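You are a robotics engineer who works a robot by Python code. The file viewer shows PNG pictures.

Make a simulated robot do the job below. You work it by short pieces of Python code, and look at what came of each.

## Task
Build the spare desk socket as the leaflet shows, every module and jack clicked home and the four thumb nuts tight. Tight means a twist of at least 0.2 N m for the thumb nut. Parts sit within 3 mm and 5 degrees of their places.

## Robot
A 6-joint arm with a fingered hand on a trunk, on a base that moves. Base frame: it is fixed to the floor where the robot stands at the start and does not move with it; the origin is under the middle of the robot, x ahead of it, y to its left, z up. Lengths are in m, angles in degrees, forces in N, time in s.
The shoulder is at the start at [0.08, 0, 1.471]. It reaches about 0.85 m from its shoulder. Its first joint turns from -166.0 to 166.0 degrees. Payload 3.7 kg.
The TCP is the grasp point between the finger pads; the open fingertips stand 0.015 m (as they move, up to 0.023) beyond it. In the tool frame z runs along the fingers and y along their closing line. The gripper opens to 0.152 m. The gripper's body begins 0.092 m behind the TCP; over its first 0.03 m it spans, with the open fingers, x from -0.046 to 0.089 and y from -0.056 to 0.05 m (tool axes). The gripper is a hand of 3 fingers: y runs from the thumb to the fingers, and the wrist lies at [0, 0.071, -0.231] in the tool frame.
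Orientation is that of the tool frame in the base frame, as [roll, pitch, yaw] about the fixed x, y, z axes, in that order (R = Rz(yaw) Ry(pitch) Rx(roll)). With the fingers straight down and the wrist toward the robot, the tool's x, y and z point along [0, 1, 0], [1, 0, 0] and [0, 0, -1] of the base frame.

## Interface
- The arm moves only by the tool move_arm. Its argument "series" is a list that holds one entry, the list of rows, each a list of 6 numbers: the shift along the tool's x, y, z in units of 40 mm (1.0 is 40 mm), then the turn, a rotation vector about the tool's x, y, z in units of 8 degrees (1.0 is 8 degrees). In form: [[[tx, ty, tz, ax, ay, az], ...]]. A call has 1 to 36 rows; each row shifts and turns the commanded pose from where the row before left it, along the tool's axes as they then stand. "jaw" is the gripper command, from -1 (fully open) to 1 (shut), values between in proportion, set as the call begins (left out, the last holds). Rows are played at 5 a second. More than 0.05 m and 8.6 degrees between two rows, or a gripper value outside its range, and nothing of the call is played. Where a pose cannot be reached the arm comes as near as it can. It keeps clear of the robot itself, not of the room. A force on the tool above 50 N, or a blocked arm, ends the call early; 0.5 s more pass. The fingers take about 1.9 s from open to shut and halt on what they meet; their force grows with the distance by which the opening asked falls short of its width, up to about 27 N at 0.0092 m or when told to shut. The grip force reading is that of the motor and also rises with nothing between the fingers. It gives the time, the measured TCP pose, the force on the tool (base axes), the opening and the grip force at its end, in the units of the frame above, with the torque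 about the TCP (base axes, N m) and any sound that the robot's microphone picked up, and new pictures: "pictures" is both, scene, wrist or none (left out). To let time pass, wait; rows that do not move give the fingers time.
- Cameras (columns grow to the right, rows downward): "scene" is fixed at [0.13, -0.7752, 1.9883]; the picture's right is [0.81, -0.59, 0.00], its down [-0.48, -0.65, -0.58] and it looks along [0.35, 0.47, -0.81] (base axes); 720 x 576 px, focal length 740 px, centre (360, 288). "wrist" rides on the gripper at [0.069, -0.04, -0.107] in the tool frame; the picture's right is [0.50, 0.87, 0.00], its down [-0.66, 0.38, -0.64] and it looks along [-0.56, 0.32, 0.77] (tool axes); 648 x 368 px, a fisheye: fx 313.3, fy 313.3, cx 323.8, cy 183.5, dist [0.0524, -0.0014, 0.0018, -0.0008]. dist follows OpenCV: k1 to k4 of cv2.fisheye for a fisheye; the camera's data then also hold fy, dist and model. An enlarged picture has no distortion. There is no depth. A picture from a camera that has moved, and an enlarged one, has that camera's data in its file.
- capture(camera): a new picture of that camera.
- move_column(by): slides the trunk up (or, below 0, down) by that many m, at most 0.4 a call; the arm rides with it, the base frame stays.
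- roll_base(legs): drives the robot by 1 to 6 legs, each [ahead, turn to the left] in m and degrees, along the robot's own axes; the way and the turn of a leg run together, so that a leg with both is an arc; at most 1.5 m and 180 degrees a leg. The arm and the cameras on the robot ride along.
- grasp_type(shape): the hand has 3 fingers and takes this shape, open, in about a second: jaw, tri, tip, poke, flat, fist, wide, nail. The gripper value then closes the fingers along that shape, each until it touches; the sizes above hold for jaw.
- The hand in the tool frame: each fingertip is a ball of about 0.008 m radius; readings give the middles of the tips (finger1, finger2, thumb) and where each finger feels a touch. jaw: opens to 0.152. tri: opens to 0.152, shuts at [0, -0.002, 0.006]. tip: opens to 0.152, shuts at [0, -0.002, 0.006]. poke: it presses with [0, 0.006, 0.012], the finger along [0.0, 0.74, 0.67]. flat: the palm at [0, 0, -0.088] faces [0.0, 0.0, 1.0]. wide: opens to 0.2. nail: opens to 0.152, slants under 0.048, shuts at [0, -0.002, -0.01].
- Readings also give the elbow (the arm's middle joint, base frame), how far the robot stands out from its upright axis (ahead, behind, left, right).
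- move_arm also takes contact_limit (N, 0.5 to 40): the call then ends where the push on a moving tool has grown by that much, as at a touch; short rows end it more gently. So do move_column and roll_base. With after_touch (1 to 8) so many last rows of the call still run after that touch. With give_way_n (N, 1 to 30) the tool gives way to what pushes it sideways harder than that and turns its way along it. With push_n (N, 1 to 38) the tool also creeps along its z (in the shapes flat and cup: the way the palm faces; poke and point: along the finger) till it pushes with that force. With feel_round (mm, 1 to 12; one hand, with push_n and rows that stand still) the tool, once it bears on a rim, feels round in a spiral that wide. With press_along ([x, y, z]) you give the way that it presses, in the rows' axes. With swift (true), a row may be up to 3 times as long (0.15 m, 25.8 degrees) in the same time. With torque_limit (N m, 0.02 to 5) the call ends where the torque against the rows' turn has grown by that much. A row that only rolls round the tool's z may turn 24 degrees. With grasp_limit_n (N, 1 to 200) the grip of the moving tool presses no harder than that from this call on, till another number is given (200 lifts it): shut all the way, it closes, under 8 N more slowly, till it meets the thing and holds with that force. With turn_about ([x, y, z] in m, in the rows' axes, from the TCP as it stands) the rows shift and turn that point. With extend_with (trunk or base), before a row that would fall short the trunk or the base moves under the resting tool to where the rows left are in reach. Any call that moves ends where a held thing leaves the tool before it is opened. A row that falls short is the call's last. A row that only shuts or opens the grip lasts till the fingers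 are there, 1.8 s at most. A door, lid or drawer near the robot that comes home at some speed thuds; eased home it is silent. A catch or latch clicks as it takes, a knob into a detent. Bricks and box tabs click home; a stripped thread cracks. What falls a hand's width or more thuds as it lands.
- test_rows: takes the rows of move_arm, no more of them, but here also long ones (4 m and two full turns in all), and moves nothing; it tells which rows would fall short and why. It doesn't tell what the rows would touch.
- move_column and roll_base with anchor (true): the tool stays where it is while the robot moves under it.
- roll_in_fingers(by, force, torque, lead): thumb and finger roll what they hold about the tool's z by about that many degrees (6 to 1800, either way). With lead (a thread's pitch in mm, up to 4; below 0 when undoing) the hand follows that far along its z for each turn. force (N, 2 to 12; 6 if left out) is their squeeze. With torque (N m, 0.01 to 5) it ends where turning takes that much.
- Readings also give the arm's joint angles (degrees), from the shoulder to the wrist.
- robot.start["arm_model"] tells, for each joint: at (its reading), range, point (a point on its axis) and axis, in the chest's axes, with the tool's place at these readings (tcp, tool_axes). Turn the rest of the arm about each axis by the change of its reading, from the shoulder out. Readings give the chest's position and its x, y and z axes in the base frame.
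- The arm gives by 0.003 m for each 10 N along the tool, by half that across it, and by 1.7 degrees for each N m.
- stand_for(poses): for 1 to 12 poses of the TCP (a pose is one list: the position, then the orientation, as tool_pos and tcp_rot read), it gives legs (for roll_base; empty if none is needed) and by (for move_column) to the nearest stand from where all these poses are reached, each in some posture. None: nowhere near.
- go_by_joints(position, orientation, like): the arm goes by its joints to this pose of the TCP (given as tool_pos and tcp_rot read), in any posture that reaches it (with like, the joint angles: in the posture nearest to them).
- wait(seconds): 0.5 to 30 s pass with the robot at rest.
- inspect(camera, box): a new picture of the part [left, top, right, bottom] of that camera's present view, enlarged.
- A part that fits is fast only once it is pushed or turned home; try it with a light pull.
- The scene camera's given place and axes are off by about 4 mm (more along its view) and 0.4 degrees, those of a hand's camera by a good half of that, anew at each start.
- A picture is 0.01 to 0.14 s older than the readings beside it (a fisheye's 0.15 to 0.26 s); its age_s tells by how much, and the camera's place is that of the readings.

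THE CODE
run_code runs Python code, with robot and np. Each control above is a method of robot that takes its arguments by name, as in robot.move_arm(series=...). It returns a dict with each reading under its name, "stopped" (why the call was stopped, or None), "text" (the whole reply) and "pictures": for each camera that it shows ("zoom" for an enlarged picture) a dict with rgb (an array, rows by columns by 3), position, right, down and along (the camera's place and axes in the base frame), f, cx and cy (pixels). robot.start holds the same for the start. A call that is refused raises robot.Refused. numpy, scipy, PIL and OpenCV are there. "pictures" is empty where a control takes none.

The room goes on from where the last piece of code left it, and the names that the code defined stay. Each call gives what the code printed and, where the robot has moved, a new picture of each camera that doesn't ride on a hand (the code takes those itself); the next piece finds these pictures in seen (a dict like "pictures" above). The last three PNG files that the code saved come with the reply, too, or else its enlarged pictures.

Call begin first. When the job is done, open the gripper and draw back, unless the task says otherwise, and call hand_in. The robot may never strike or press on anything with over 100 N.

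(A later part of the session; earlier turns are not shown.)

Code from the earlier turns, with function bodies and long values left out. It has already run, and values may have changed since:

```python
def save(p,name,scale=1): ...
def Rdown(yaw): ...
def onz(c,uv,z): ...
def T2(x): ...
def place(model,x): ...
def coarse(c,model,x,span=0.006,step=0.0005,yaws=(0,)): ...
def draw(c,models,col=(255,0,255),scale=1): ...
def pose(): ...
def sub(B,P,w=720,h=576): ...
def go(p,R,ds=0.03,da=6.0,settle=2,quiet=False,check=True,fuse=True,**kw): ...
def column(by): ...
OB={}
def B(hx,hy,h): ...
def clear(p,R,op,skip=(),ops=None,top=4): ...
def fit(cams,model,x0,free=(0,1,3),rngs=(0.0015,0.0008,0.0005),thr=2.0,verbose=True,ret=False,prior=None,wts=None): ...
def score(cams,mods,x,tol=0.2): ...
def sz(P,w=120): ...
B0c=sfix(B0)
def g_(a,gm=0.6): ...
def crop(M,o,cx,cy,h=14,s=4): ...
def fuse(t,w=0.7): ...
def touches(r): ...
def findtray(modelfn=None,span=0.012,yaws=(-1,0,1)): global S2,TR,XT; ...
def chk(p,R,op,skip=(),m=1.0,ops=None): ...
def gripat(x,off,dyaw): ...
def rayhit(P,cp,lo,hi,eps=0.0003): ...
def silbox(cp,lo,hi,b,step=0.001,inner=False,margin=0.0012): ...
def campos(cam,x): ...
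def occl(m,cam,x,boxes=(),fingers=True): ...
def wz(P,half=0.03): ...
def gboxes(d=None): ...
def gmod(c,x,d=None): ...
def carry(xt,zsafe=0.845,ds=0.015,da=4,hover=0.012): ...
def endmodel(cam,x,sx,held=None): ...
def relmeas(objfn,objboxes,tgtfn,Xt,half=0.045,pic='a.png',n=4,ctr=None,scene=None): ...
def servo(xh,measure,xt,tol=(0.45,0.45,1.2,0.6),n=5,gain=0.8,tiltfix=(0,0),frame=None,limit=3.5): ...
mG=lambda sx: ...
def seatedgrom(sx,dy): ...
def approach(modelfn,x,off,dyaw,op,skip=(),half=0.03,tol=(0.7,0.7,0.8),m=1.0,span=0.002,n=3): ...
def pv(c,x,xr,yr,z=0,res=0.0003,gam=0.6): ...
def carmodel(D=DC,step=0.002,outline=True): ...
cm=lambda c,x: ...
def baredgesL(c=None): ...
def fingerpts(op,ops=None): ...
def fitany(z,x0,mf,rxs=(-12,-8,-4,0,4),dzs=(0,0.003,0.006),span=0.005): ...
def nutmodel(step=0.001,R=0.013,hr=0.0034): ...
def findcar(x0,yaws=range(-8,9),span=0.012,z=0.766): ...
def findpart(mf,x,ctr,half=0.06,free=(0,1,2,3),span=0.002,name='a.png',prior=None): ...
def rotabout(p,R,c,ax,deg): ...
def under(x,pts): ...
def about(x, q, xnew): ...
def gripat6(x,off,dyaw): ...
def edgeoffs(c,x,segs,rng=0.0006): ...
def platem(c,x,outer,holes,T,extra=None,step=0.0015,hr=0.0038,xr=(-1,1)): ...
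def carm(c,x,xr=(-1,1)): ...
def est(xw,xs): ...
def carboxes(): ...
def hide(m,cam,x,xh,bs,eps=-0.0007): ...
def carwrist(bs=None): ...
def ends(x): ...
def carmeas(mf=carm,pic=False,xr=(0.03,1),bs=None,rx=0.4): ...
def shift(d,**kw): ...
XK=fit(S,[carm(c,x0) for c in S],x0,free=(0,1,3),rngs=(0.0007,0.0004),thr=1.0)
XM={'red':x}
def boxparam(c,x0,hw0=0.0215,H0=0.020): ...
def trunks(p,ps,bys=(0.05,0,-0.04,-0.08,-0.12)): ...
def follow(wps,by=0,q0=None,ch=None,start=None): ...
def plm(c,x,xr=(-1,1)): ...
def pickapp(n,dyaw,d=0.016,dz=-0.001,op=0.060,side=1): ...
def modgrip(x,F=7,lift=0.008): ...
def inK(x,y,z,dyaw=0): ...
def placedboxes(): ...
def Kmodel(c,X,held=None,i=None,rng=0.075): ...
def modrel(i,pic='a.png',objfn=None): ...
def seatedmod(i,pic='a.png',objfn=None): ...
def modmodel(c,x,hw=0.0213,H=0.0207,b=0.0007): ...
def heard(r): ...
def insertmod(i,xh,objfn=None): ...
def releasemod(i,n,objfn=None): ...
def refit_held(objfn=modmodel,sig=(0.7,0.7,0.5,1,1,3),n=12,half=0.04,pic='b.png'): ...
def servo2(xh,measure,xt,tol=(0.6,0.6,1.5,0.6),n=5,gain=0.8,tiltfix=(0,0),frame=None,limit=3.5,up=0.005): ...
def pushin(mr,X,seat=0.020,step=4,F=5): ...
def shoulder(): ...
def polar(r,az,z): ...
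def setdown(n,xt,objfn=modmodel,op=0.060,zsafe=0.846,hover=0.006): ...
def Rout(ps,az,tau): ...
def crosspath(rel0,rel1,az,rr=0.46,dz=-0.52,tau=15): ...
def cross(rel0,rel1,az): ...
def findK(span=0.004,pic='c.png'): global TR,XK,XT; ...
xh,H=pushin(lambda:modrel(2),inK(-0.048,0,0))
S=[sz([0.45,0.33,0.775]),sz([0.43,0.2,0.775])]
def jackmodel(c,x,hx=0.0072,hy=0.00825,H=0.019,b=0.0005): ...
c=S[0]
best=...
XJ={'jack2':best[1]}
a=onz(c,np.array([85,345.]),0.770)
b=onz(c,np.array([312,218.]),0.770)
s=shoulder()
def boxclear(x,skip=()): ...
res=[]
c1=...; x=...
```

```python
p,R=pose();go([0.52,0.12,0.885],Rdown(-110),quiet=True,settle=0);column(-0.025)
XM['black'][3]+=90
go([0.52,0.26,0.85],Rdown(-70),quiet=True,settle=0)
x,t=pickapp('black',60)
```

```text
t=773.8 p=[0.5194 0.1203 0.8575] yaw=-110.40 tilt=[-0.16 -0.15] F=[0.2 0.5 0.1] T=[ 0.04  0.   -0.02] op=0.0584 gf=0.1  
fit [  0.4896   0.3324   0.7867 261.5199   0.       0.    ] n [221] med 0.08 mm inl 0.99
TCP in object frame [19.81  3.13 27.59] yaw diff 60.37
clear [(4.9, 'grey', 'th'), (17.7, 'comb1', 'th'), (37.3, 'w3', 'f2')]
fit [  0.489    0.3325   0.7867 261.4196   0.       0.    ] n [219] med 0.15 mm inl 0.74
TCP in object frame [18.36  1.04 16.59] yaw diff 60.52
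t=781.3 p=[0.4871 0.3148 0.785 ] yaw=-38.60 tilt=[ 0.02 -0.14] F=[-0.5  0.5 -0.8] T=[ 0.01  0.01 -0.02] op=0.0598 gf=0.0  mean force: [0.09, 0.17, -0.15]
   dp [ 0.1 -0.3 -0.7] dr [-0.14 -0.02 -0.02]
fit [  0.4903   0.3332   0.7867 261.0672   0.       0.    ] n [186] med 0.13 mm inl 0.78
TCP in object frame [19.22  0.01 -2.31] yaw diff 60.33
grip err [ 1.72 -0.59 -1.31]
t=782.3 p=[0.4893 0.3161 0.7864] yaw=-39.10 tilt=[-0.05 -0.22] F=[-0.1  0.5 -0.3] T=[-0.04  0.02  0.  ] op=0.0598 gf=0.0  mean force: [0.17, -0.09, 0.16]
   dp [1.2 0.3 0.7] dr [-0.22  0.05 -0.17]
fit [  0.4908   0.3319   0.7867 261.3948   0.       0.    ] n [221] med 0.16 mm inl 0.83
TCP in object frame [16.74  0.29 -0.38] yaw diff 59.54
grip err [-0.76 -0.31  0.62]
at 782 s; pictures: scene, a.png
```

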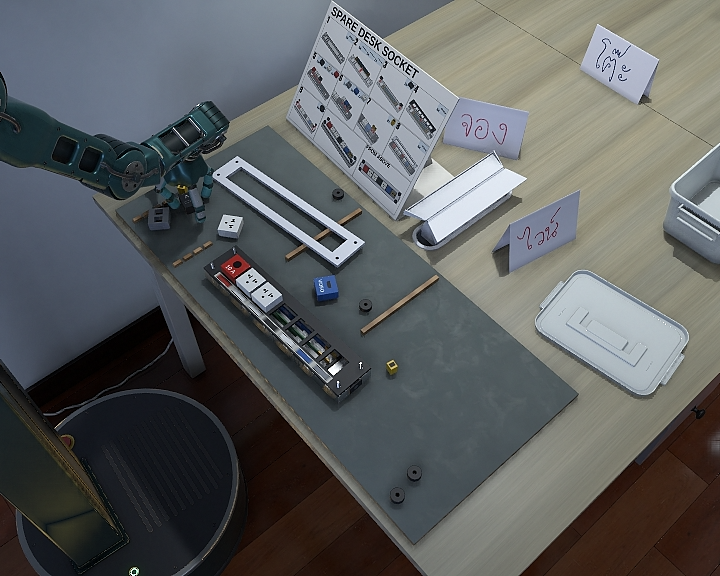

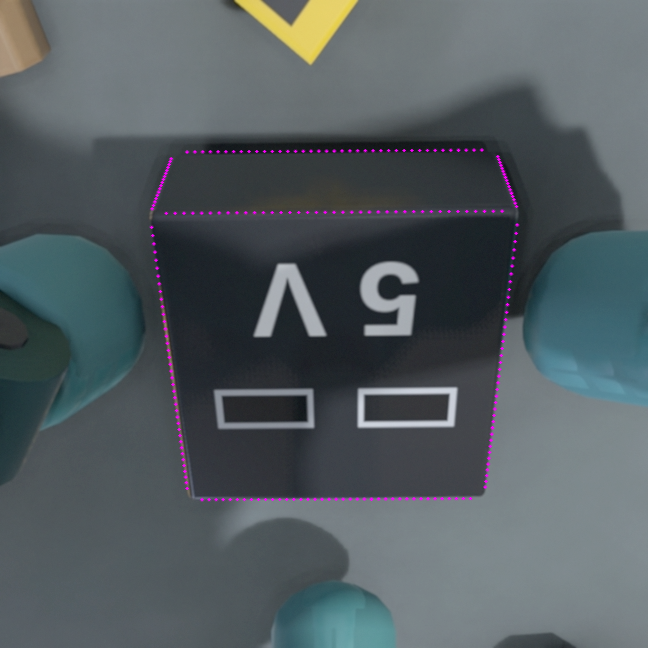

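```python
x=modgrip(x);OB.pop('black')
xb=setdown('black',[0.53,0.296,0.7857,198],zsafe=0.835)
xb[3]=(xb[3]-90)%360;XM['black']=xb;OB['black']=(xb[:4].copy(),B(0.0215,0.0215,0.026))
x,t=pickapp('black',180)
```

```text
t=784.3 p=[0.4894 0.3161 0.7863] yaw=-39.10 tilt=[-0.05 -0.22] F=[-0.2  0.3  0.5] T=[-0.02 -0.03 -0.01] op=0.0466 gf=7.0  mean force: [-0.08, -0.14, 0.01] | touch: [[0.0243, 0.0105, 0.0062], -, [0.003, -0.0275, 0.0065]]
   dp [0.8 0.8 0. ] dr [-0.03 -0.01 -0.03]
[[0.0262, 0.016, 0.0051], [-0.0182, 0.0108, 0.0032], [-0.0005, -0.0326, 0.0061]]
fit [  0.4905   0.3303   0.7865 260.4205   0.       0.    ] n [216] med 0.05 mm inl 0.88
TCP in object frame [15.1   0.76 -0.31] yaw diff 60.51
t=786.2 p=[0.4878 0.316  0.7951] yaw=-39.10 tilt=[-0.05 -0.22] F=[ 0.4  0.8 -0.6] T=[-0.03  0.02 -0.01] op=0.0460 gf=6.8  mean force: [0.0, -0.25, -0.16] | touch: [[0.0239, 0.0106, 0.0058], -, [0.0028, -0.0271, 0.0061]]
   dp [-0.9  0.7  0.9] dr [-0.03 -0.01 -0.03]
fit [  0.4896   0.3299   0.7953 -98.6463   0.3762   1.986 ] n [225] med 0.06 mm inl 0.93
TCP in object frame [14.67  0.43  0.51] yaw diff 59.51
clear [(15.9, 'w3', 'f1'), (35.4, 'plate', 'f1'), (36.6, 'jack2', 'th')]
t=793.5 p=[0.5162 0.2925 0.791 ] yaw=-102.70 tilt=[0.14 0.17] F=[-0.1 -0.3 -0.1] T=[0.01 0.01 0.01] op=0.0460 gf=6.8  mean force: [0.36, -0.17, -0.52] | touch: [[0.0243, 0.0102, 0.0065], -, [0.0032, -0.0273, 0.0063]]
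   dp [ 0.   1.4 -0.7] dr [ 0.17 -0.14 -0.21]
t=795.9 p=[0.5176 0.2916 0.7855] yaw=-102.70 tilt=[0.16 0.27] F=[0.9 0.3 1.1] T=[ 0.02 -0.01  0.  ] op=0.0464 gf=6.9 STOP:stopped in row 9: the force on the tool changed by as much as was asked; the commanded pose now lies on the row's line, as far along as the tool got touch: [[0.0245, 0.0112, 0.0062], -, [0.0022, -0.0269, 0.0058]] | stopped in row 9: the force on the tool changed by as much as was asked; the commanded pose now lies on the row's line, as far along as the tool got
   (resync) dp [ 1.4 -0.3  3.2]
fit [   0.5311    0.297     0.7858 -162.6414    0.        0.    ] n [209] med 0.06 mm inl 0.96
TCP in object frame [15.57  0.5  -0.67] yaw diff 59.94
t=799.5 p=[0.517  0.2929 0.8169] yaw=-102.70 tilt=[0.14 0.17] F=[ 0.1 -0.4 -0.5] T=[ 0.04  0.03 -0.03] op=0.0610 gf=0.1  
   dp [-0.6  1.3  1.4] dr [-0.1   0.02 -0.  ]
fit [  0.5305   0.2975   0.7854 108.2523   0.       0.    ] n [220] med 0.14 mm inl 0.86
TCP in object frame [14.96  2.41 29.72] yaw diff 179.03
clear [(11.8, 'plate', 'f1'), (13.8, 'jack2', 'th'), (33.6, 'w3', 'f2')]
fit [  0.5304   0.2965   0.7854 108.1368   0.       0.    ] n [223] med 0.08 mm inl 0.83
TCP in object frame [14.58  1.43 17.24] yaw diff 180.05
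t=805.3 p=[0.5264 0.3115 0.7848] yaw=-71.80 tilt=[0.25 0.19] F=[ 0.  -0.3 -1.2] T=[-0.02  0.   -0.01] op=0.0611 gf=0.0  mean force: [0.03, 0.04, -0.2]
   dp [1.5 1.3 0.4] dr [ 0.19 -0.25  0.06]
fit [  0.53     0.2972   0.7854 108.3299   0.       0.    ] n [241] med 0.16 mm inl 0.81
TCP in object frame [14.34  0.33 -1.19] yaw diff 179.88
grip err [-0.39 -0.66 -0.19]
at 805 s; pictures: scene, a.png
```

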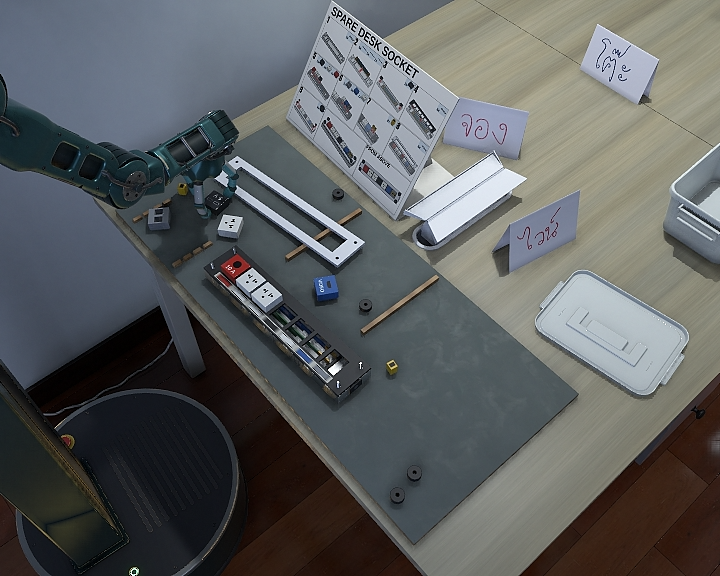

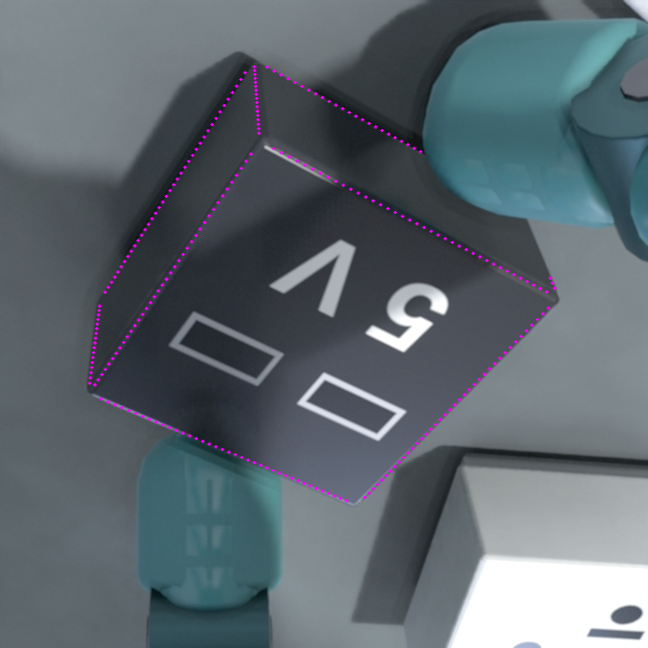

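```python
x=modgrip(x);OB.pop('black')
r=shift([0,0,55],ds=0.008,settle=0)
r=cross(-95,100,10);assert not r['stopped']
def placemod(i,n,objfn=None):
    r=carry(inK((i-3)*0.048,0,0.029),zsafe=0.85,hover=0.014);print(r['joint angles'])
    x=refit_held(objfn or modmodel,pic=None);mr=lambda:modrel(i,objfn=objfn);xh=mr()
    xh,ok=servo2(xh,mr,inK((i-3)*0.048,0,0.0285),tiltfix=(0.8,0.8),frame=XK)
    return xh,ok
xh,ok=placemod(3,'black')
```

```text
t=811.7 p=[0.5263 0.3115 0.7846] yaw=-71.80 tilt=[0.25 0.19] F=[-0.4  0.9 -0.1] T=[ 0.01 -0.01  0.01] op=0.0489 gf=7.3  mean force: [0.09, 0.01, -0.34] | touch: [[0.0212, 0.0157, 0.0049], [-0.0225, 0.0159, 0.005], -]
   dp [1.1 0.8 0.4] dr [ 0.   -0.07 -0.01]
[[0.0271, 0.0165, 0.0053], [-0.0283, 0.0163, 0.0053], [0.0001, -0.0275, 0.0042]]
fit [  0.529    0.2986   0.7868 108.5884   0.       0.    ] n [223] med 0.10 mm inl 0.83
TCP in object frame [12.7  -0.13 -2.75] yaw diff 179.62
t=813.5 p=[0.5263 0.3107 0.7922] yaw=-71.80 tilt=[0.25 0.19] F=[ 0.3 -0.6 -0.5] T=[-0.01  0.    0.01] op=0.0489 gf=6.9  mean force: [-0.45, -0.11, -0.46] | touch: [[0.0209, 0.0163, 0.0045], [-0.0218, 0.0164, 0.0051], -]
   dp [1.2 0.  0.2] dr [ 0.   -0.08 -0.01]
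fit [  0.529    0.2985   0.7944 108.5486  -1.023    1.2678] n [224] med 0.07 mm inl 0.88
TCP in object frame [12.62 -0.49 -2.  ] yaw diff 179.60
t=823.9 p=[0.6368 0.1737 0.8529] yaw=66.09 tilt=[12.98  2.55] F=[-0.6  0.8 -1.2] T=[-0.02  0.    0.01] op=0.0489 gf=7.4  touch: [[0.0211, 0.0165, 0.0057], [-0.0216, 0.0158, 0.0051], -]
   dp [ 0.8  0.7 -0.8] dr [ 0.03  0.21 -0.1 ]
t=825.9 p=[0.637  0.1739 0.853 ] yaw=110.28 tilt=[2.76 0.6 ] F=[-0.6  0.2 -0.2] T=[-0.01  0.02  0.02] op=0.0489 gf=6.8  touch: [[0.0207, 0.0161, 0.0049], [-0.023, 0.0164, 0.0047], -]
   dp [ 1.   0.9 -0.7] dr [0.06 0.19 0.29]
t=831.9 p=[ 0.4859 -0.063   0.8357] yaw=96.70 tilt=[ 0.31 -0.06] F=[ 0.2  0.3 -0.6] T=[ 0.   -0.04 -0.02] op=0.0489 gf=6.9  mean force: [-0.11, 0.02, -0.64] | touch: [[0.0212, 0.0157, 0.0051], [-0.022, 0.0163, 0.0048], -]
   dp [-0.7 -0.5  0.7] dr [-0.06 -0.31 -0.17]
[14.0, 5.8, 0.0, 91.5, -37.3, -82.4, -110.7]
fit [  0.485   -0.0507   0.8382 -83.0867  -0.3074  -0.9575] n [230] med 0.07 mm inl 0.93
fit [  0.485   -0.0507   0.8382 -83.0833  -0.3166  -0.9599] n [227] med 0.06 mm inl 0.94
fit [  0.4839  -0.0507   0.7945 -82.638   -0.0191  -0.0003] n [302] med 0.06 mm inl 0.97
held in window frame [ 0.18  1.04 43.51] foot [ 0.51  0.94 17.51] yaw -0.38 tilt [-0.22 -0.71]
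fit [  0.4845  -0.0509   0.7951 -82.6055  -0.001   -0.1109] n [304] med 0.05 mm inl 0.96
held in window frame [-0.35  0.23 27.84] foot [-0.22  0.22  1.84] yaw -0.06 tilt [-0.02 -0.29]
servo err [-0.35  0.23 -0.66 -0.06]
at 838 s; pictures: scene, a.png
```

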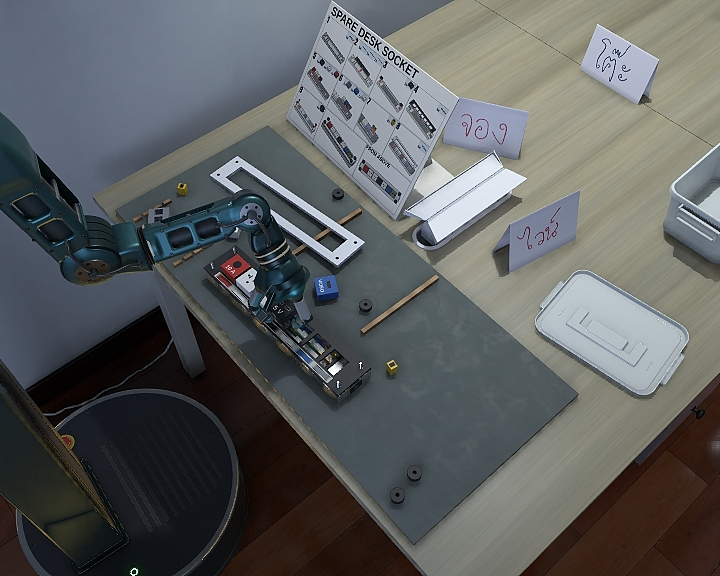

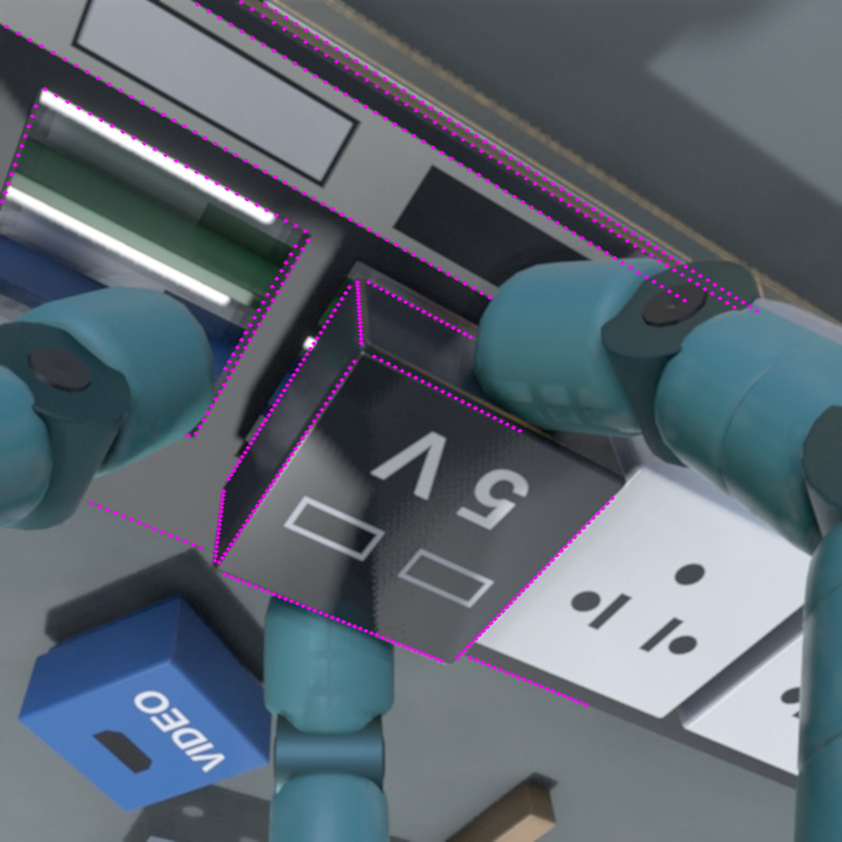

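```python
xh,H=pushin(lambda:modrel(3),inK(0,0,0))
assert H
releasemod(3,'black')
import shutil;shutil.copy('a.png','b.png')
c=sz(XM['w3'][:3]);XM['w3']=fit([c],modmodel(c,XM['w3']),XM['w3'],thr=1.0)
x,t=pickapp('w3',-60)
```

```text
fit [  0.4846  -0.0511   0.7952 -82.6179  -0.0209  -0.152 ] n [275] med 0.05 mm inl 0.96
held in window frame [-0.56  0.2  27.74] foot [-0.45  0.21  1.74] yaw -0.08 tilt [ 0.02 -0.24]
t=843.5 p=[ 0.487  -0.0629  0.8162] yaw=97.10 tilt=[0.17 0.22] F=[-0.1 -0.8  0.1] T=[-0.01 -0.02 -0.01] op=0.0489 gf=7.0  mean force: [0.34, 0.16, -0.09] | touch: [[0.0208, 0.016, 0.0053], [-0.0216, 0.0164, 0.0053], -]
   dp [ 1.8  0.  -0.1] dr [-0.33  0.11 -0.04]
fit [  0.4846  -0.0503   0.7948 -82.6383  -0.0137  -0.2991] n [301] med 0.06 mm inl 0.98
held in window frame [-0.05  0.34 24.12] foot [-0.02  0.25 -1.88] yaw 0.03 tilt [-0.19 -0.07]
t=848.2 p=[ 0.4856 -0.0625  0.8121] yaw=97.10 tilt=[0.16 0.32] F=[-0.7 -0.4  3.2] T=[ 0.06 -0.01  0.03] op=0.0492 gf=7.5  mean force: [-0.46, -0.38, 2.77] | touch: [[0.0206, 0.0156, 0.0057], [-0.0215, 0.016, 0.0047], -] | heard: snap
   dp [0.6 0.5 2.9] dr [-0.23  0.13 -0.04]
fit [  0.4838  -0.0504   0.7956 -82.5934  -0.0363  -0.2423] n [292] med 0.05 mm inl 0.97
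held in window frame [-0.6   0.27 18.96] foot [-0.53  0.78 -7.03] yaw 0.13 tilt [ 1.13 -0.16]
t=850.7 p=[ 0.4856 -0.0626  0.8117] yaw=97.10 tilt=[0.16 0.32] F=[-0.9 -0.3  5.3] T=[0.07 0.08 0.  ] op=0.0491 gf=7.7  mean force: [-0.58, 0.1, 4.72] | touch: [[0.0212, 0.0154, 0.0045], [-0.0224, 0.0165, 0.0053], -]
   (resync) dp [0.6 0.4 2.5]
fit [  0.4838  -0.0504   0.7955 -82.6109  -0.056   -0.2562] n [295] med 0.05 mm inl 0.98
held in window frame [-0.58  0.29 18.95] foot [-0.49  0.92 -7.04] yaw 0.19 tilt [ 1.38 -0.2 ]
HEARD ['heard: snap']
t=856.0 p=[ 0.4863 -0.0628  0.8347] yaw=97.10 tilt=[0.06 0.31] F=[-0.9  0.6 -0.3] T=[0.02 0.   0.  ] op=0.0583 gf=0.0  mean force: [-0.2, 0.32, 0.19]
   dp [ 0.7 -0.2 -3. ] dr [-0.01  0.1   0.  ]
fit [  0.4848  -0.0508   0.7943 -82.5868  -0.1065  -0.1249] n [306] med 0.06 mm inl 0.90
seated [-0.52 -0.25 19.76] -0.12
fit [  0.5243   0.218    0.7857 223.7853   0.       0.    ] n [206] med 0.22 mm inl 0.67
fit [  0.524    0.2189   0.7857 222.8097   0.       0.    ] n [218] med 0.09 mm inl 0.94
TCP in object frame [17.08 -0.9  26.38] yaw diff 301.09
clear [(6.1, 'comb2', 'f1'), (17.2, 'tray', 'f1'), (40.5, 'plate', 'th')]
fit [  0.5244   0.22     0.7857 223.4217   0.       0.    ] n [221] med 0.15 mm inl 0.82
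TCP in object frame [16.28 -1.   17.85] yaw diff 299.37
t=862.8 p=[0.5116 0.2104 0.7844] yaw=163.30 tilt=[-0.06 -0.19] F=[-0.7 -1.   0.3] T=[ 0.01 -0.01 -0.01] op=0.0594 gf=0.0  mean force: [-0.02, -0.01, -0.19]
   dp [-0.3  0.  -0.3] dr [-0.19  0.06 -0.12]
fit [  0.5237   0.2195   0.7857 222.9303   0.       0.    ] n [233] med 0.15 mm inl 0.94
TCP in object frame [15.19 -2.14 -1.45] yaw diff 300.41
grip err [-0.58 -0.54 -0.45]
at 863 s; pictures: scene, b.png, a.png
```

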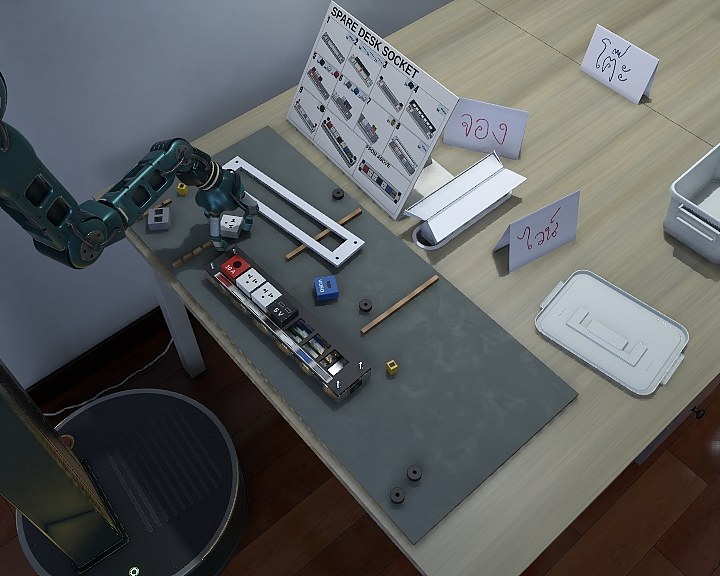

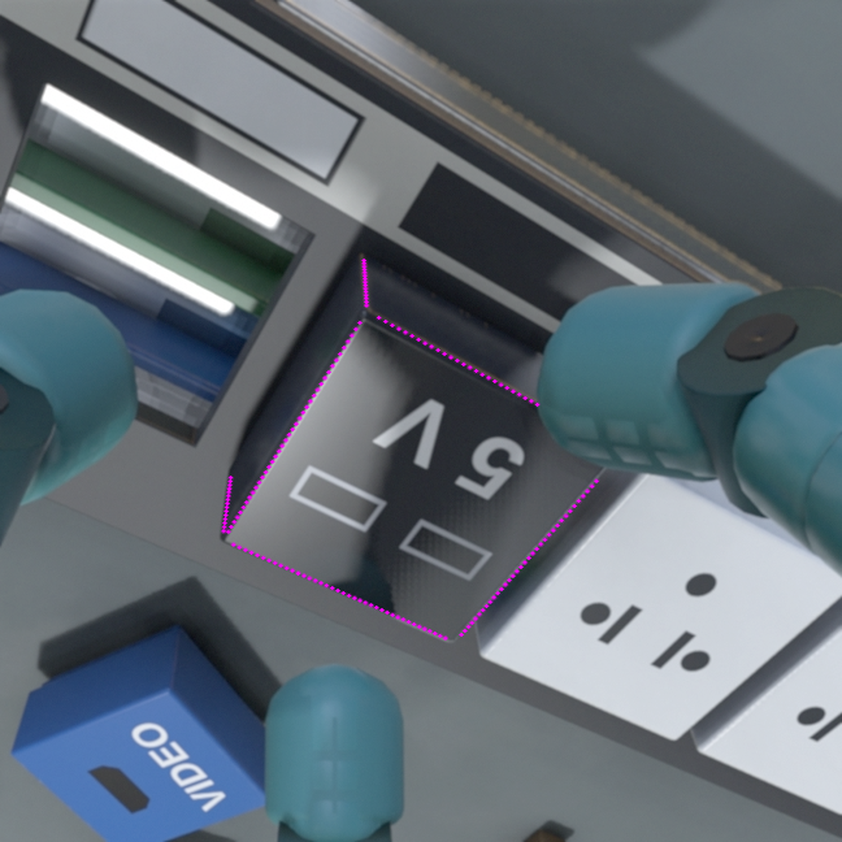

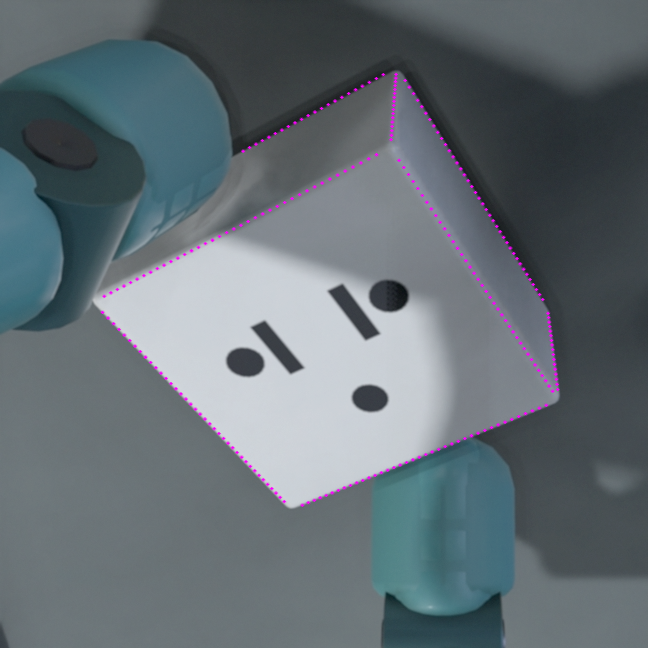

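```python
x=modgrip(x);OB.pop('w3')
r=shift([0,0,55],ds=0.008,settle=0)
r=cross(125,-125,8);assert not r['stopped']
xh,ok=placemod(4,'w3')
```

```text
t=864.8 p=[0.5115 0.2103 0.7842] yaw=163.30 tilt=[-0.18 -0.26] F=[-0.5 -0.1  0.4] T=[-0.02  0.   -0.01] op=0.0452 gf=7.1  mean force: [0.16, -0.04, -0.03] | touch: [-, [-0.0235, 0.0116, 0.0053], [-0.0036, -0.0263, 0.0071]]
   dp [ 0.3 -0.4 -0. ] dr [-0.05  0.08 -0.04]
[[0.0187, 0.0105, 0.0019], [-0.0289, 0.0168, 0.0066], [-0.0004, -0.0307, 0.0055]]
fit [  0.5215   0.2189   0.7865 221.96     0.       0.    ] n [210] med 0.08 mm inl 0.95
TCP in object frame [13.28 -0.81 -2.5 ] yaw diff 301.38
t=866.3 p=[0.5129 0.2097 0.7925] yaw=163.30 tilt=[-0.18 -0.26] F=[-1.1  0.5 -0.9] T=[ 0.01 -0.01  0.03] op=0.0452 gf=7.1  mean force: [0.06, -0.16, -0.28] | touch: [-, [-0.024, 0.011, 0.0056], [-0.0027, -0.0268, 0.0054]]
   dp [ 1.8 -0.9  0.5] dr [-0.02  0.01 -0.04]
fit [   0.523     0.2182    0.7942 -138.0214   -0.4229    0.5643] n [217] med 0.06 mm inl 0.88
TCP in object frame [13.36 -0.65 -2.  ] yaw diff 301.41
t=875.8 p=[0.6435 0.1565 0.8535] yaw=-23.28 tilt=[14.68  2.36] F=[-0.3  1.  -0.8] T=[0.01 0.05 0.01] op=0.0453 gf=6.9  touch: [-, [-0.0236, 0.0109, 0.0055], [-0.0019, -0.0275, 0.0054]]
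   dp [ 2.5  0.3 -0.6] dr [ 0.26 -0.    0.21]
t=879.8 p=[0.6415 0.156  0.8541] yaw=-117.10 tilt=[-0.09  0.27] F=[-0.4  0.3 -0.3] T=[0.02 0.03 0.01] op=0.0453 gf=7.3  touch: [-, [-0.024, 0.011, 0.0054], [-0.0029, -0.0258, 0.006]]
   dp [ 0.5 -0.2  0. ] dr [ 0.27  0.09 -0.1 ]
t=886.8 p=[ 0.4933 -0.1113  0.8358] yaw=-141.50 tilt=[0.22 0.05] F=[-0.4 -0.5 -0.2] T=[0.   0.01 0.03] op=0.0453 gf=7.1  mean force: [0.01, 0.16, -0.08] | touch: [-, [-0.0236, 0.0113, 0.0061], [-0.0032, -0.0264, 0.0059]]
   dp [ 0.6 -0.5  0.7] dr [ 0.05 -0.22 -0.22]
[40.5, 12.7, 0.0, 82.1, 39.3, -86.7, 101.3]
fit [  0.4919  -0.0977   0.8375 -82.7459   0.0548   1.538 ] n [205] med 0.06 mm inl 0.98
fit [  0.4919  -0.0977   0.8375 -82.7433   0.0503   1.536 ] n [207] med 0.06 mm inl 0.99
fit [  0.4912  -0.0965   0.7952 -82.5997   0.2742  -0.1727] n [221] med 0.06 mm inl 0.93
held in window frame [ 1.4   0.9  42.43] foot [ 0.7   0.77 16.44] yaw 0.10 tilt [-0.29  1.54]
fit [  0.491   -0.0964   0.7947 -82.7043  -0.0735   0.1953] n [169] med 0.04 mm inl 0.98
held in window frame [ 0.62 -0.23 29.41] foot [0.57 0.01 3.41] yaw -0.06 tilt [0.54 0.11]
fit [  0.4913  -0.0964   0.7936 -82.6956  -0.0928   0.1161] n [210] med 0.02 mm inl 0.96
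held in window frame [ 0.2   0.45 29.01] foot [0.09 0.43 3.01] yaw -0.27 tilt [-0.03  0.23]
servo err [ 0.2   0.45  0.51 -0.27]
at 893 s; pictures: scene, a.png
```

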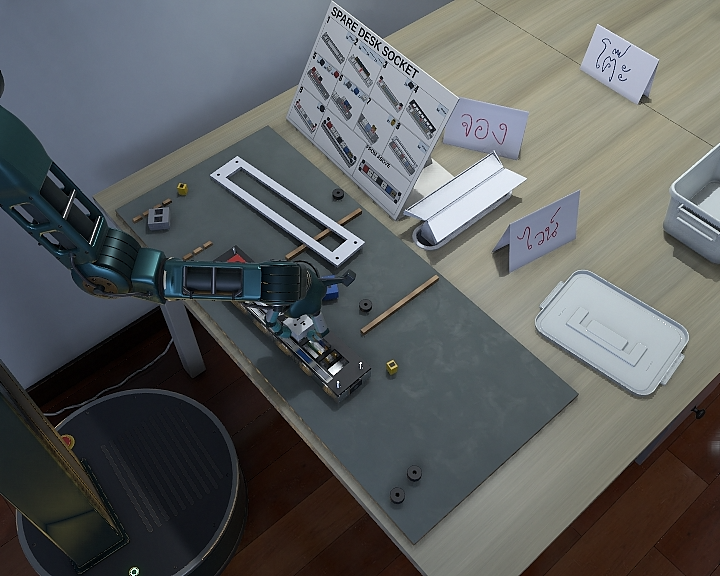

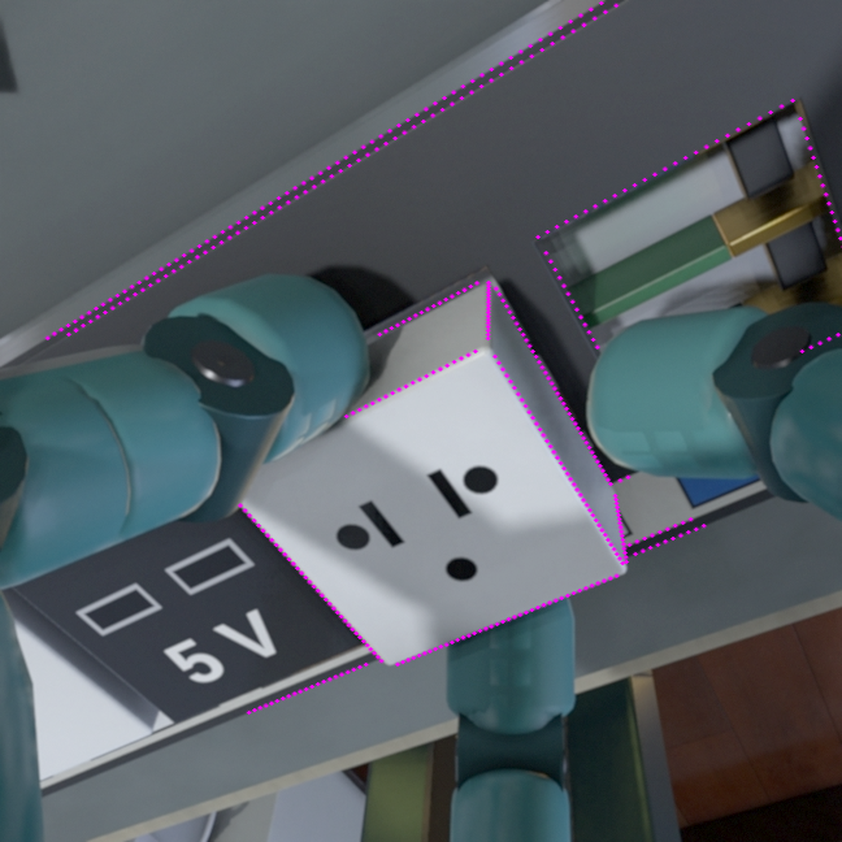

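```python
xh,H=pushin(lambda:modrel(4),inK(0.048,0,0))
assert H
releasemod(4,'w3');shutil.copy('a.png','b.png')
x,t=pickapp('blue',-60)
```

```text
fit [  0.4913  -0.0964   0.7937 -82.6799  -0.0719   0.1036] n [210] med 0.02 mm inl 0.98
held in window frame [ 0.13  0.48 29.01] foot [0.12 0.43 3.01] yaw -0.25 tilt [-0.12  0.03]
t=894.7 p=[ 0.4929 -0.1096  0.8166] yaw=-141.50 tilt=[ 0.67 -1.  ] F=[-0.1  0.6  0.1] T=[-0.03 -0.03 -0.01] op=0.0450 gf=7.1  mean force: [-0.01, 0.12, -0.46] | touch: [-, [-0.024, 0.011, 0.0063], [-0.0035, -0.026, 0.006]]
   dp [ 1.  -0.3 -0.5] dr [ 0.16 -0.15 -0.09]
fit [  0.4915  -0.0964   0.7935 -82.6995  -0.0428   0.08  ] n [219] med 0.03 mm inl 0.93
held in window frame [ 0.14  0.32 25.28] foot [ 0.11  0.32 -0.72] yaw -0.23 tilt [0.   0.06]
t=896.8 p=[ 0.4928 -0.1092  0.8129] yaw=-141.50 tilt=[ 0.61 -0.92] F=[ 0.4 -0.9  1.4] T=[ 0.02 -0.01 -0.02] op=0.0455 gf=6.5  mean force: [0.21, -0.04, 0.78] | touch: [-, [-0.0235, 0.0104, 0.0067], [-0.0031, -0.0265, 0.0064]]
   dp [ 1.   0.1 -0.2] dr [ 0.24 -0.09 -0.09]
fit [  0.491   -0.0964   0.7941 -82.6977  -0.0311   0.0618] n [239] med 0.04 mm inl 1.00
held in window frame [ 0.47  0.41 21.07] foot [ 0.15  0.16 -4.93] yaw -0.18 tilt [-0.56  0.68]
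t=898.4 p=[ 0.4929 -0.1092  0.8125] yaw=-141.50 tilt=[ 0.61 -0.92] F=[ 0.8 -0.1  1.2] T=[ 0.05  0.   -0.03] op=0.0465 gf=7.5 STOP:stopped in row 6: the force on the tool changed by as much as was asked; the commanded pose now lies on the row's line, as far along as the tool got touch: [-, [-0.0243, 0.0106, 0.0061], [-0.0022, -0.0268, 0.0064]] | heard: snap | stopped in row 6: the force on the tool changed by as much as was asked; the commanded pose now lies on the row's line, as far along as the tool got
   (resync) dp [ 1.3 -0.1  3.4]
fit [  0.4908  -0.0964   0.794  -82.691   -0.0633   0.0223] n [241] med 0.04 mm inl 1.00
held in window frame [ 0.43  0.5  20.93] foot [ 0.08  0.15 -5.06] yaw -0.08 tilt [-0.75  0.78]
t=900.1 p=[ 0.4934 -0.1089  0.8114] yaw=-141.40 tilt=[ 0.69 -0.86] F=[-0.2  0.3  5.1] T=[0.08 0.   0.03] op=0.0453 gf=7.0  mean force: [-0.58, -0.61, 4.17] | touch: [-, [-0.025, 0.011, 0.0057], [-0.0029, -0.026, 0.006]]
   (resync) dp [ 0.5  0.3 -1.1]
fit [  0.491   -0.096    0.7946 -82.6662  -0.0716   0.1282] n [231] med 0.04 mm inl 1.00
held in window frame [ 0.44  0.5  20.97] foot [ 0.08  0.14 -5.02] yaw -0.06 tilt [-0.78  0.78]
HEARD ['heard: snap']
t=904.5 p=[ 0.4927 -0.1086  0.8353] yaw=-141.50 tilt=[ 0.61 -0.92] F=[-0.2 -0.8 -0.1] T=[-0.05  0.   -0.02] op=0.0580 gf=0.0  mean force: [-0.04, 0.16, 0.0]
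   dp [-0.7  0.3 -2.1] dr [-0.06  0.08 -0.1 ]
fit [  0.4911  -0.0957   0.7937 -82.7031   0.1159   0.1708] n [296] med 0.05 mm inl 1.00
seated [ 0.58  1.22 21.85] -0.41
fit [  0.5961  -0.0355   0.7848 245.4323   0.       0.    ] n [225] med 0.06 mm inl 0.91
TCP in object frame [16.31 -0.14 27.25] yaw diff 300.21
clear [(25.0, 'tray', 'f1'), (28.1, 'plate', 'th'), (38.0, 'w3', 'f1')]
fit [  0.5944  -0.0336   0.7848 245.0998   0.       0.    ] n [204] med 0.08 mm inl 0.87
TCP in object frame [16.68 -0.91 16.61] yaw diff 300.12
t=909.9 p=[ 0.586  -0.0465  0.7853] yaw=-174.70 tilt=[-0.11  0.09] F=[ 0.6 -0.2 -0.2] T=[-0.02 -0.02 -0.03] op=0.0595 gf=0.1  mean force: [-0.24, 0.22, -0.36]
   dp [-0.4  0.7  1.5] dr [0.09 0.11 0.2 ]
fit [  0.5942  -0.0334   0.7848 245.9848   0.       0.    ] n [205] med 0.15 mm inl 0.76
TCP in object frame [14.9  -2.79 -0.09] yaw diff 299.23
grip err [-0.87 -1.19  0.91]
t=910.9 p=[ 0.5873 -0.0472  0.7844] yaw=-174.30 tilt=[-0. -0.] F=[ 0.5  0.2 -0.6] T=[-0.01  0.02  0.  ] op=0.0595 gf=0.0  mean force: [-0.05, 0.19, 0.46]
   dp [ 0.9 -0.1  0.6] dr [-0.    0.   -0.28]
fit [  0.5946  -0.033    0.7848 246.0078   0.       0.    ] n [205] med 0.14 mm inl 0.77
TCP in object frame [15.36 -1.31 -0.81] yaw diff 299.71
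grip err [-0.41  0.29  0.19]
at 911 s; pictures: scene, b.png, a.png
```

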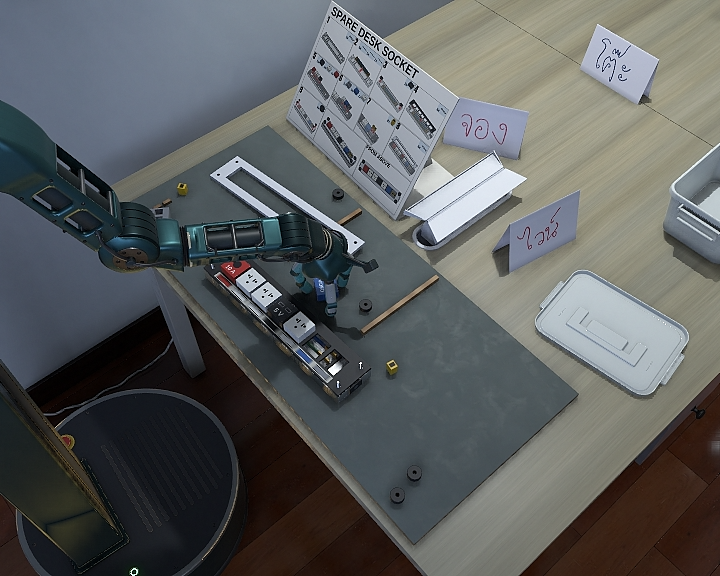

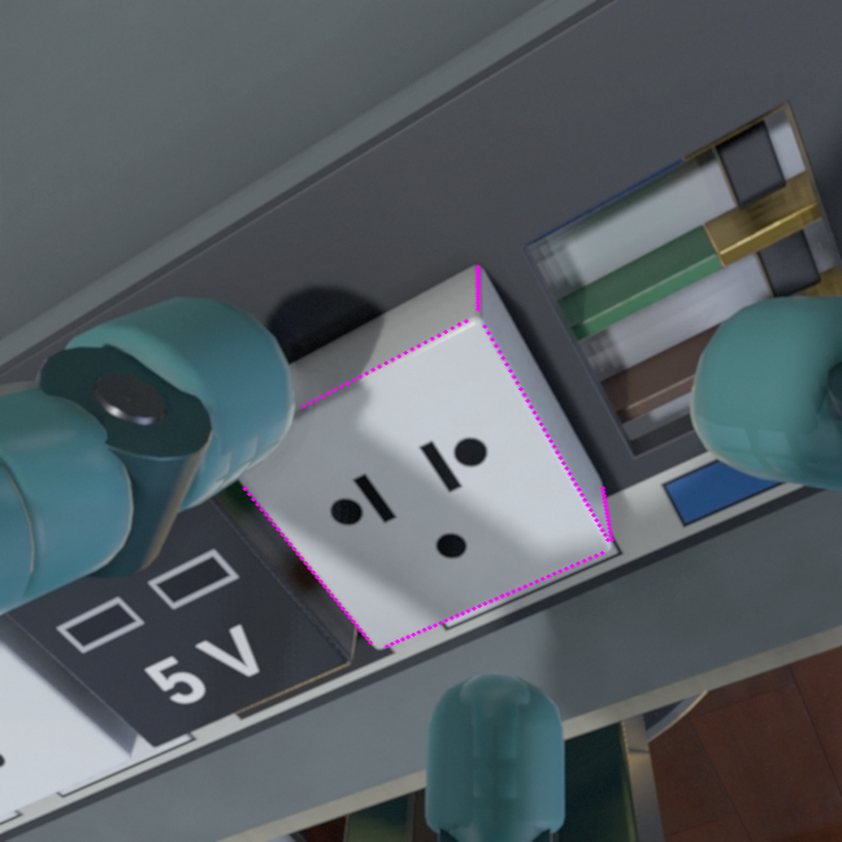

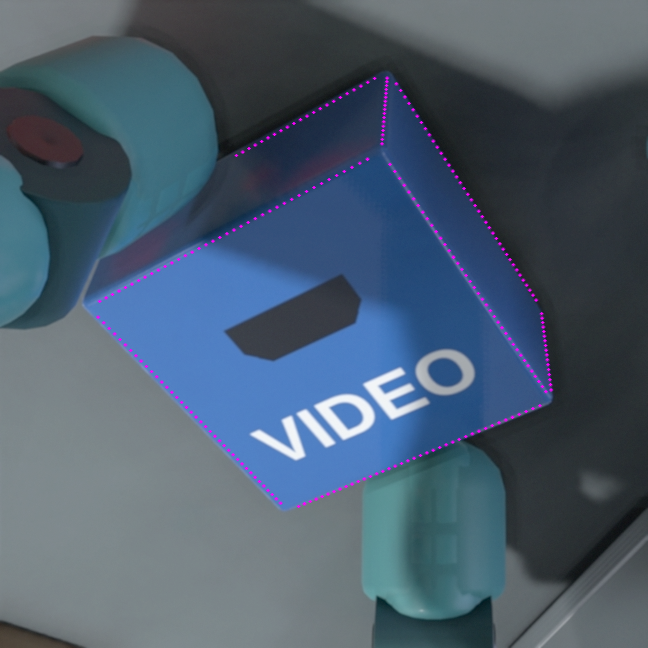

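```python
x=modgrip(x);OB.pop('blue')
xh,ok=placemod(5,'blue')
if ok:
    shutil.copy('a.png','b.png')
    xh,H=pushin(lambda:modrel(5),inK(0.096,0,0))
```

```text
t=912.9 p=[ 0.5873 -0.0472  0.7842] yaw=-174.30 tilt=[-0. -0.] F=[-0.2  0.3  1. ] T=[0.   0.03 0.02] op=0.0465 gf=6.9  mean force: [-0.02, 0.05, -0.13] | touch: [-, [-0.0248, 0.0109, 0.0057], [-0.003, -0.0271, 0.0059]]
   dp [ 0.1 -0.7  0.2] dr [-0.01 -0.   -0.02]
[[0.0178, 0.0101, 0.0021], [-0.0268, 0.0163, 0.0064], [0.0004, -0.032, 0.0067]]
fit [  0.5932  -0.035    0.787  245.1608   0.       0.    ] n [229] med 0.06 mm inl 0.95
TCP in object frame [12.99 -0.64 -3.13] yaw diff 300.56
t=914.4 p=[ 0.5872 -0.0474  0.7922] yaw=-174.30 tilt=[-0. -0.] F=[ 0.2 -0.2 -1.5] T=[ 0.    0.01 -0.04] op=0.0465 gf=7.2  mean force: [-0.22, -0.28, -0.27] | touch: [-, [-0.0242, 0.011, 0.0058], [-0.0031, -0.0272, 0.0069]]
   dp [ 0.  -0.9  0.4] dr [-0.01 -0.01 -0.02]
fit [   0.5931   -0.0365    0.7952 -115.2844    0.4968    0.9652] n [228] med 0.04 mm inl 0.91
TCP in object frame [12.81 -0.5  -2.9 ] yaw diff 300.97
t=919.6 p=[ 0.4973 -0.1595  0.8332] yaw=-141.70 tilt=[-0. -0.] F=[ 0.5 -0.3  0.4] T=[0.02 0.   0.05] op=0.0459 gf=7.2  mean force: [0.18, 0.13, -0.18] | touch: [-, [-0.0243, 0.0109, 0.006], [-0.0025, -0.0271, 0.0056]]
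   dp [-1.6 -1.6 -1. ] dr [-0.    0.    0.02]
[45.3, 19.5, 0.0, 71.7, 39.8, -86.9, 95.6]
fit [  0.4952  -0.1469   0.8354 -82.337    0.8248   1.4224] n [224] med 0.04 mm inl 0.98
fit [  0.4952  -0.1469   0.8354 -82.3336   0.8215   1.409 ] n [225] med 0.04 mm inl 0.98
fit [  0.4969  -0.1445   0.7941 -82.7562   0.0198   0.028 ] n [227] med 0.07 mm inl 0.94
held in window frame [ 2.19 -2.12 41.28] foot [ 1.61 -1.75 15.28] yaw 0.58 tilt [0.83 1.27]
fit [  0.4966  -0.1436   0.7941 -82.6612  -0.0876   0.0031] n [235] med 0.03 mm inl 0.98
held in window frame [-0.08  0.08 28.38] foot [-0.26  0.2   2.38] yaw 0.15 tilt [0.27 0.4 ]
servo err [-0.08  0.08 -0.12  0.15]
fit [  0.4966  -0.1436   0.7941 -82.66    -0.0929   0.0073] n [235] med 0.03 mm inl 0.97
held in window frame [-0.09  0.09 28.4 ] foot [-0.26  0.19  2.4 ] yaw 0.17 tilt [0.24 0.39]
t=924.7 p=[ 0.499  -0.1579  0.8173] yaw=-142.11 tilt=[-0.26 -0.96] F=[-0.1 -0.9 -0.1] T=[ 0.01 -0.04 -0.01] op=0.0459 gf=6.9  mean force: [0.0, 0.35, -0.46] | touch: [-, [-0.0237, 0.0107, 0.0054], [-0.0029, -0.0263, 0.0063]]
   dp [-0.6 -1.4  0.3] dr [ 0.13 -0.26  0.19]
fit [  0.4973  -0.1446   0.7942 -82.6468  -0.0895   0.0802] n [211] med 0.03 mm inl 0.99
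held in window frame [-0.44  0.3  25.61] foot [-0.69  0.43 -0.39] yaw -0.04 tilt [0.27 0.56]
t=926.8 p=[ 0.4988 -0.1565  0.8129] yaw=-142.11 tilt=[-0.2  -1.04] F=[-1.7  0.4 -0.5] T=[0.02 0.05 0.  ] op=0.0458 gf=7.1  mean force: [-0.75, 0.01, -0.25] | touch: [-, [-0.0252, 0.0108, 0.0064], [-0.003, -0.0276, 0.0062]]
   dp [-0.7  0.2 -0.1] dr [ 0.05 -0.33  0.19]
fit [  0.4975  -0.1438   0.794  -82.7119  -0.073    0.024 ] n [229] med 0.04 mm inl 0.99
held in window frame [ 0.76  0.38 21.48] foot [ 0.39  0.49 -4.52] yaw -0.20 tilt [0.24 0.82]
t=928.7 p=[ 0.4977 -0.1568  0.8116] yaw=-142.21 tilt=[-0.12 -0.98] F=[-0.1 -0.5  1.7] T=[ 0.03 -0.01  0.  ] op=0.0460 gf=6.9 STOP:stopped in row 7: the force on the tool changed by as much as was asked; the commanded pose now lies on the row's line, as far along as the tool got touch: [-, [-0.0235, 0.011, 0.0059], [-0.0025, -0.027, 0.0054]] | heard: snap | stopped in row 7: the force on the tool changed by as much as was asked; the commanded pose now lies on the row's line, as far along as the tool got
   (resync) dp [-1.6 -0.4  3.1]
fit [  0.4965  -0.1438   0.7938 -82.7095   0.0064   0.0446] n [220] med 0.04 mm inl 0.99
held in window frame [ 0.16 -0.06 20.55] foot [-0.09 -0.13 -5.45] yaw 0.46 tilt [-0.15  0.56]
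t=930.4 p=[ 0.4982 -0.1567  0.8107] yaw=-142.11 tilt=[-0.18 -0.9 ] F=[-0.8 -0.3  4.4] T=[0.12 0.01 0.03] op=0.0461 gf=6.4  mean force: [-0.75, -0.9, 4.02] | touch: [-, [-0.0237, 0.0104, 0.0054], [-0.0033, -0.0255, 0.0059]]
   (resync) dp [ 0.5  0.1 -0.9]
fit [  0.4971  -0.1433   0.7939 -82.6944  -0.0384   0.1049] n [223] med 0.04 mm inl 1.00
held in window frame [ 0.12 -0.16 20.3 ] foot [-0.08 -0.34 -5.7 ] yaw 0.60 tilt [-0.38  0.45]
HEARD ['heard: snap']
at 930 s; pictures: scene, b.png, a.png
```

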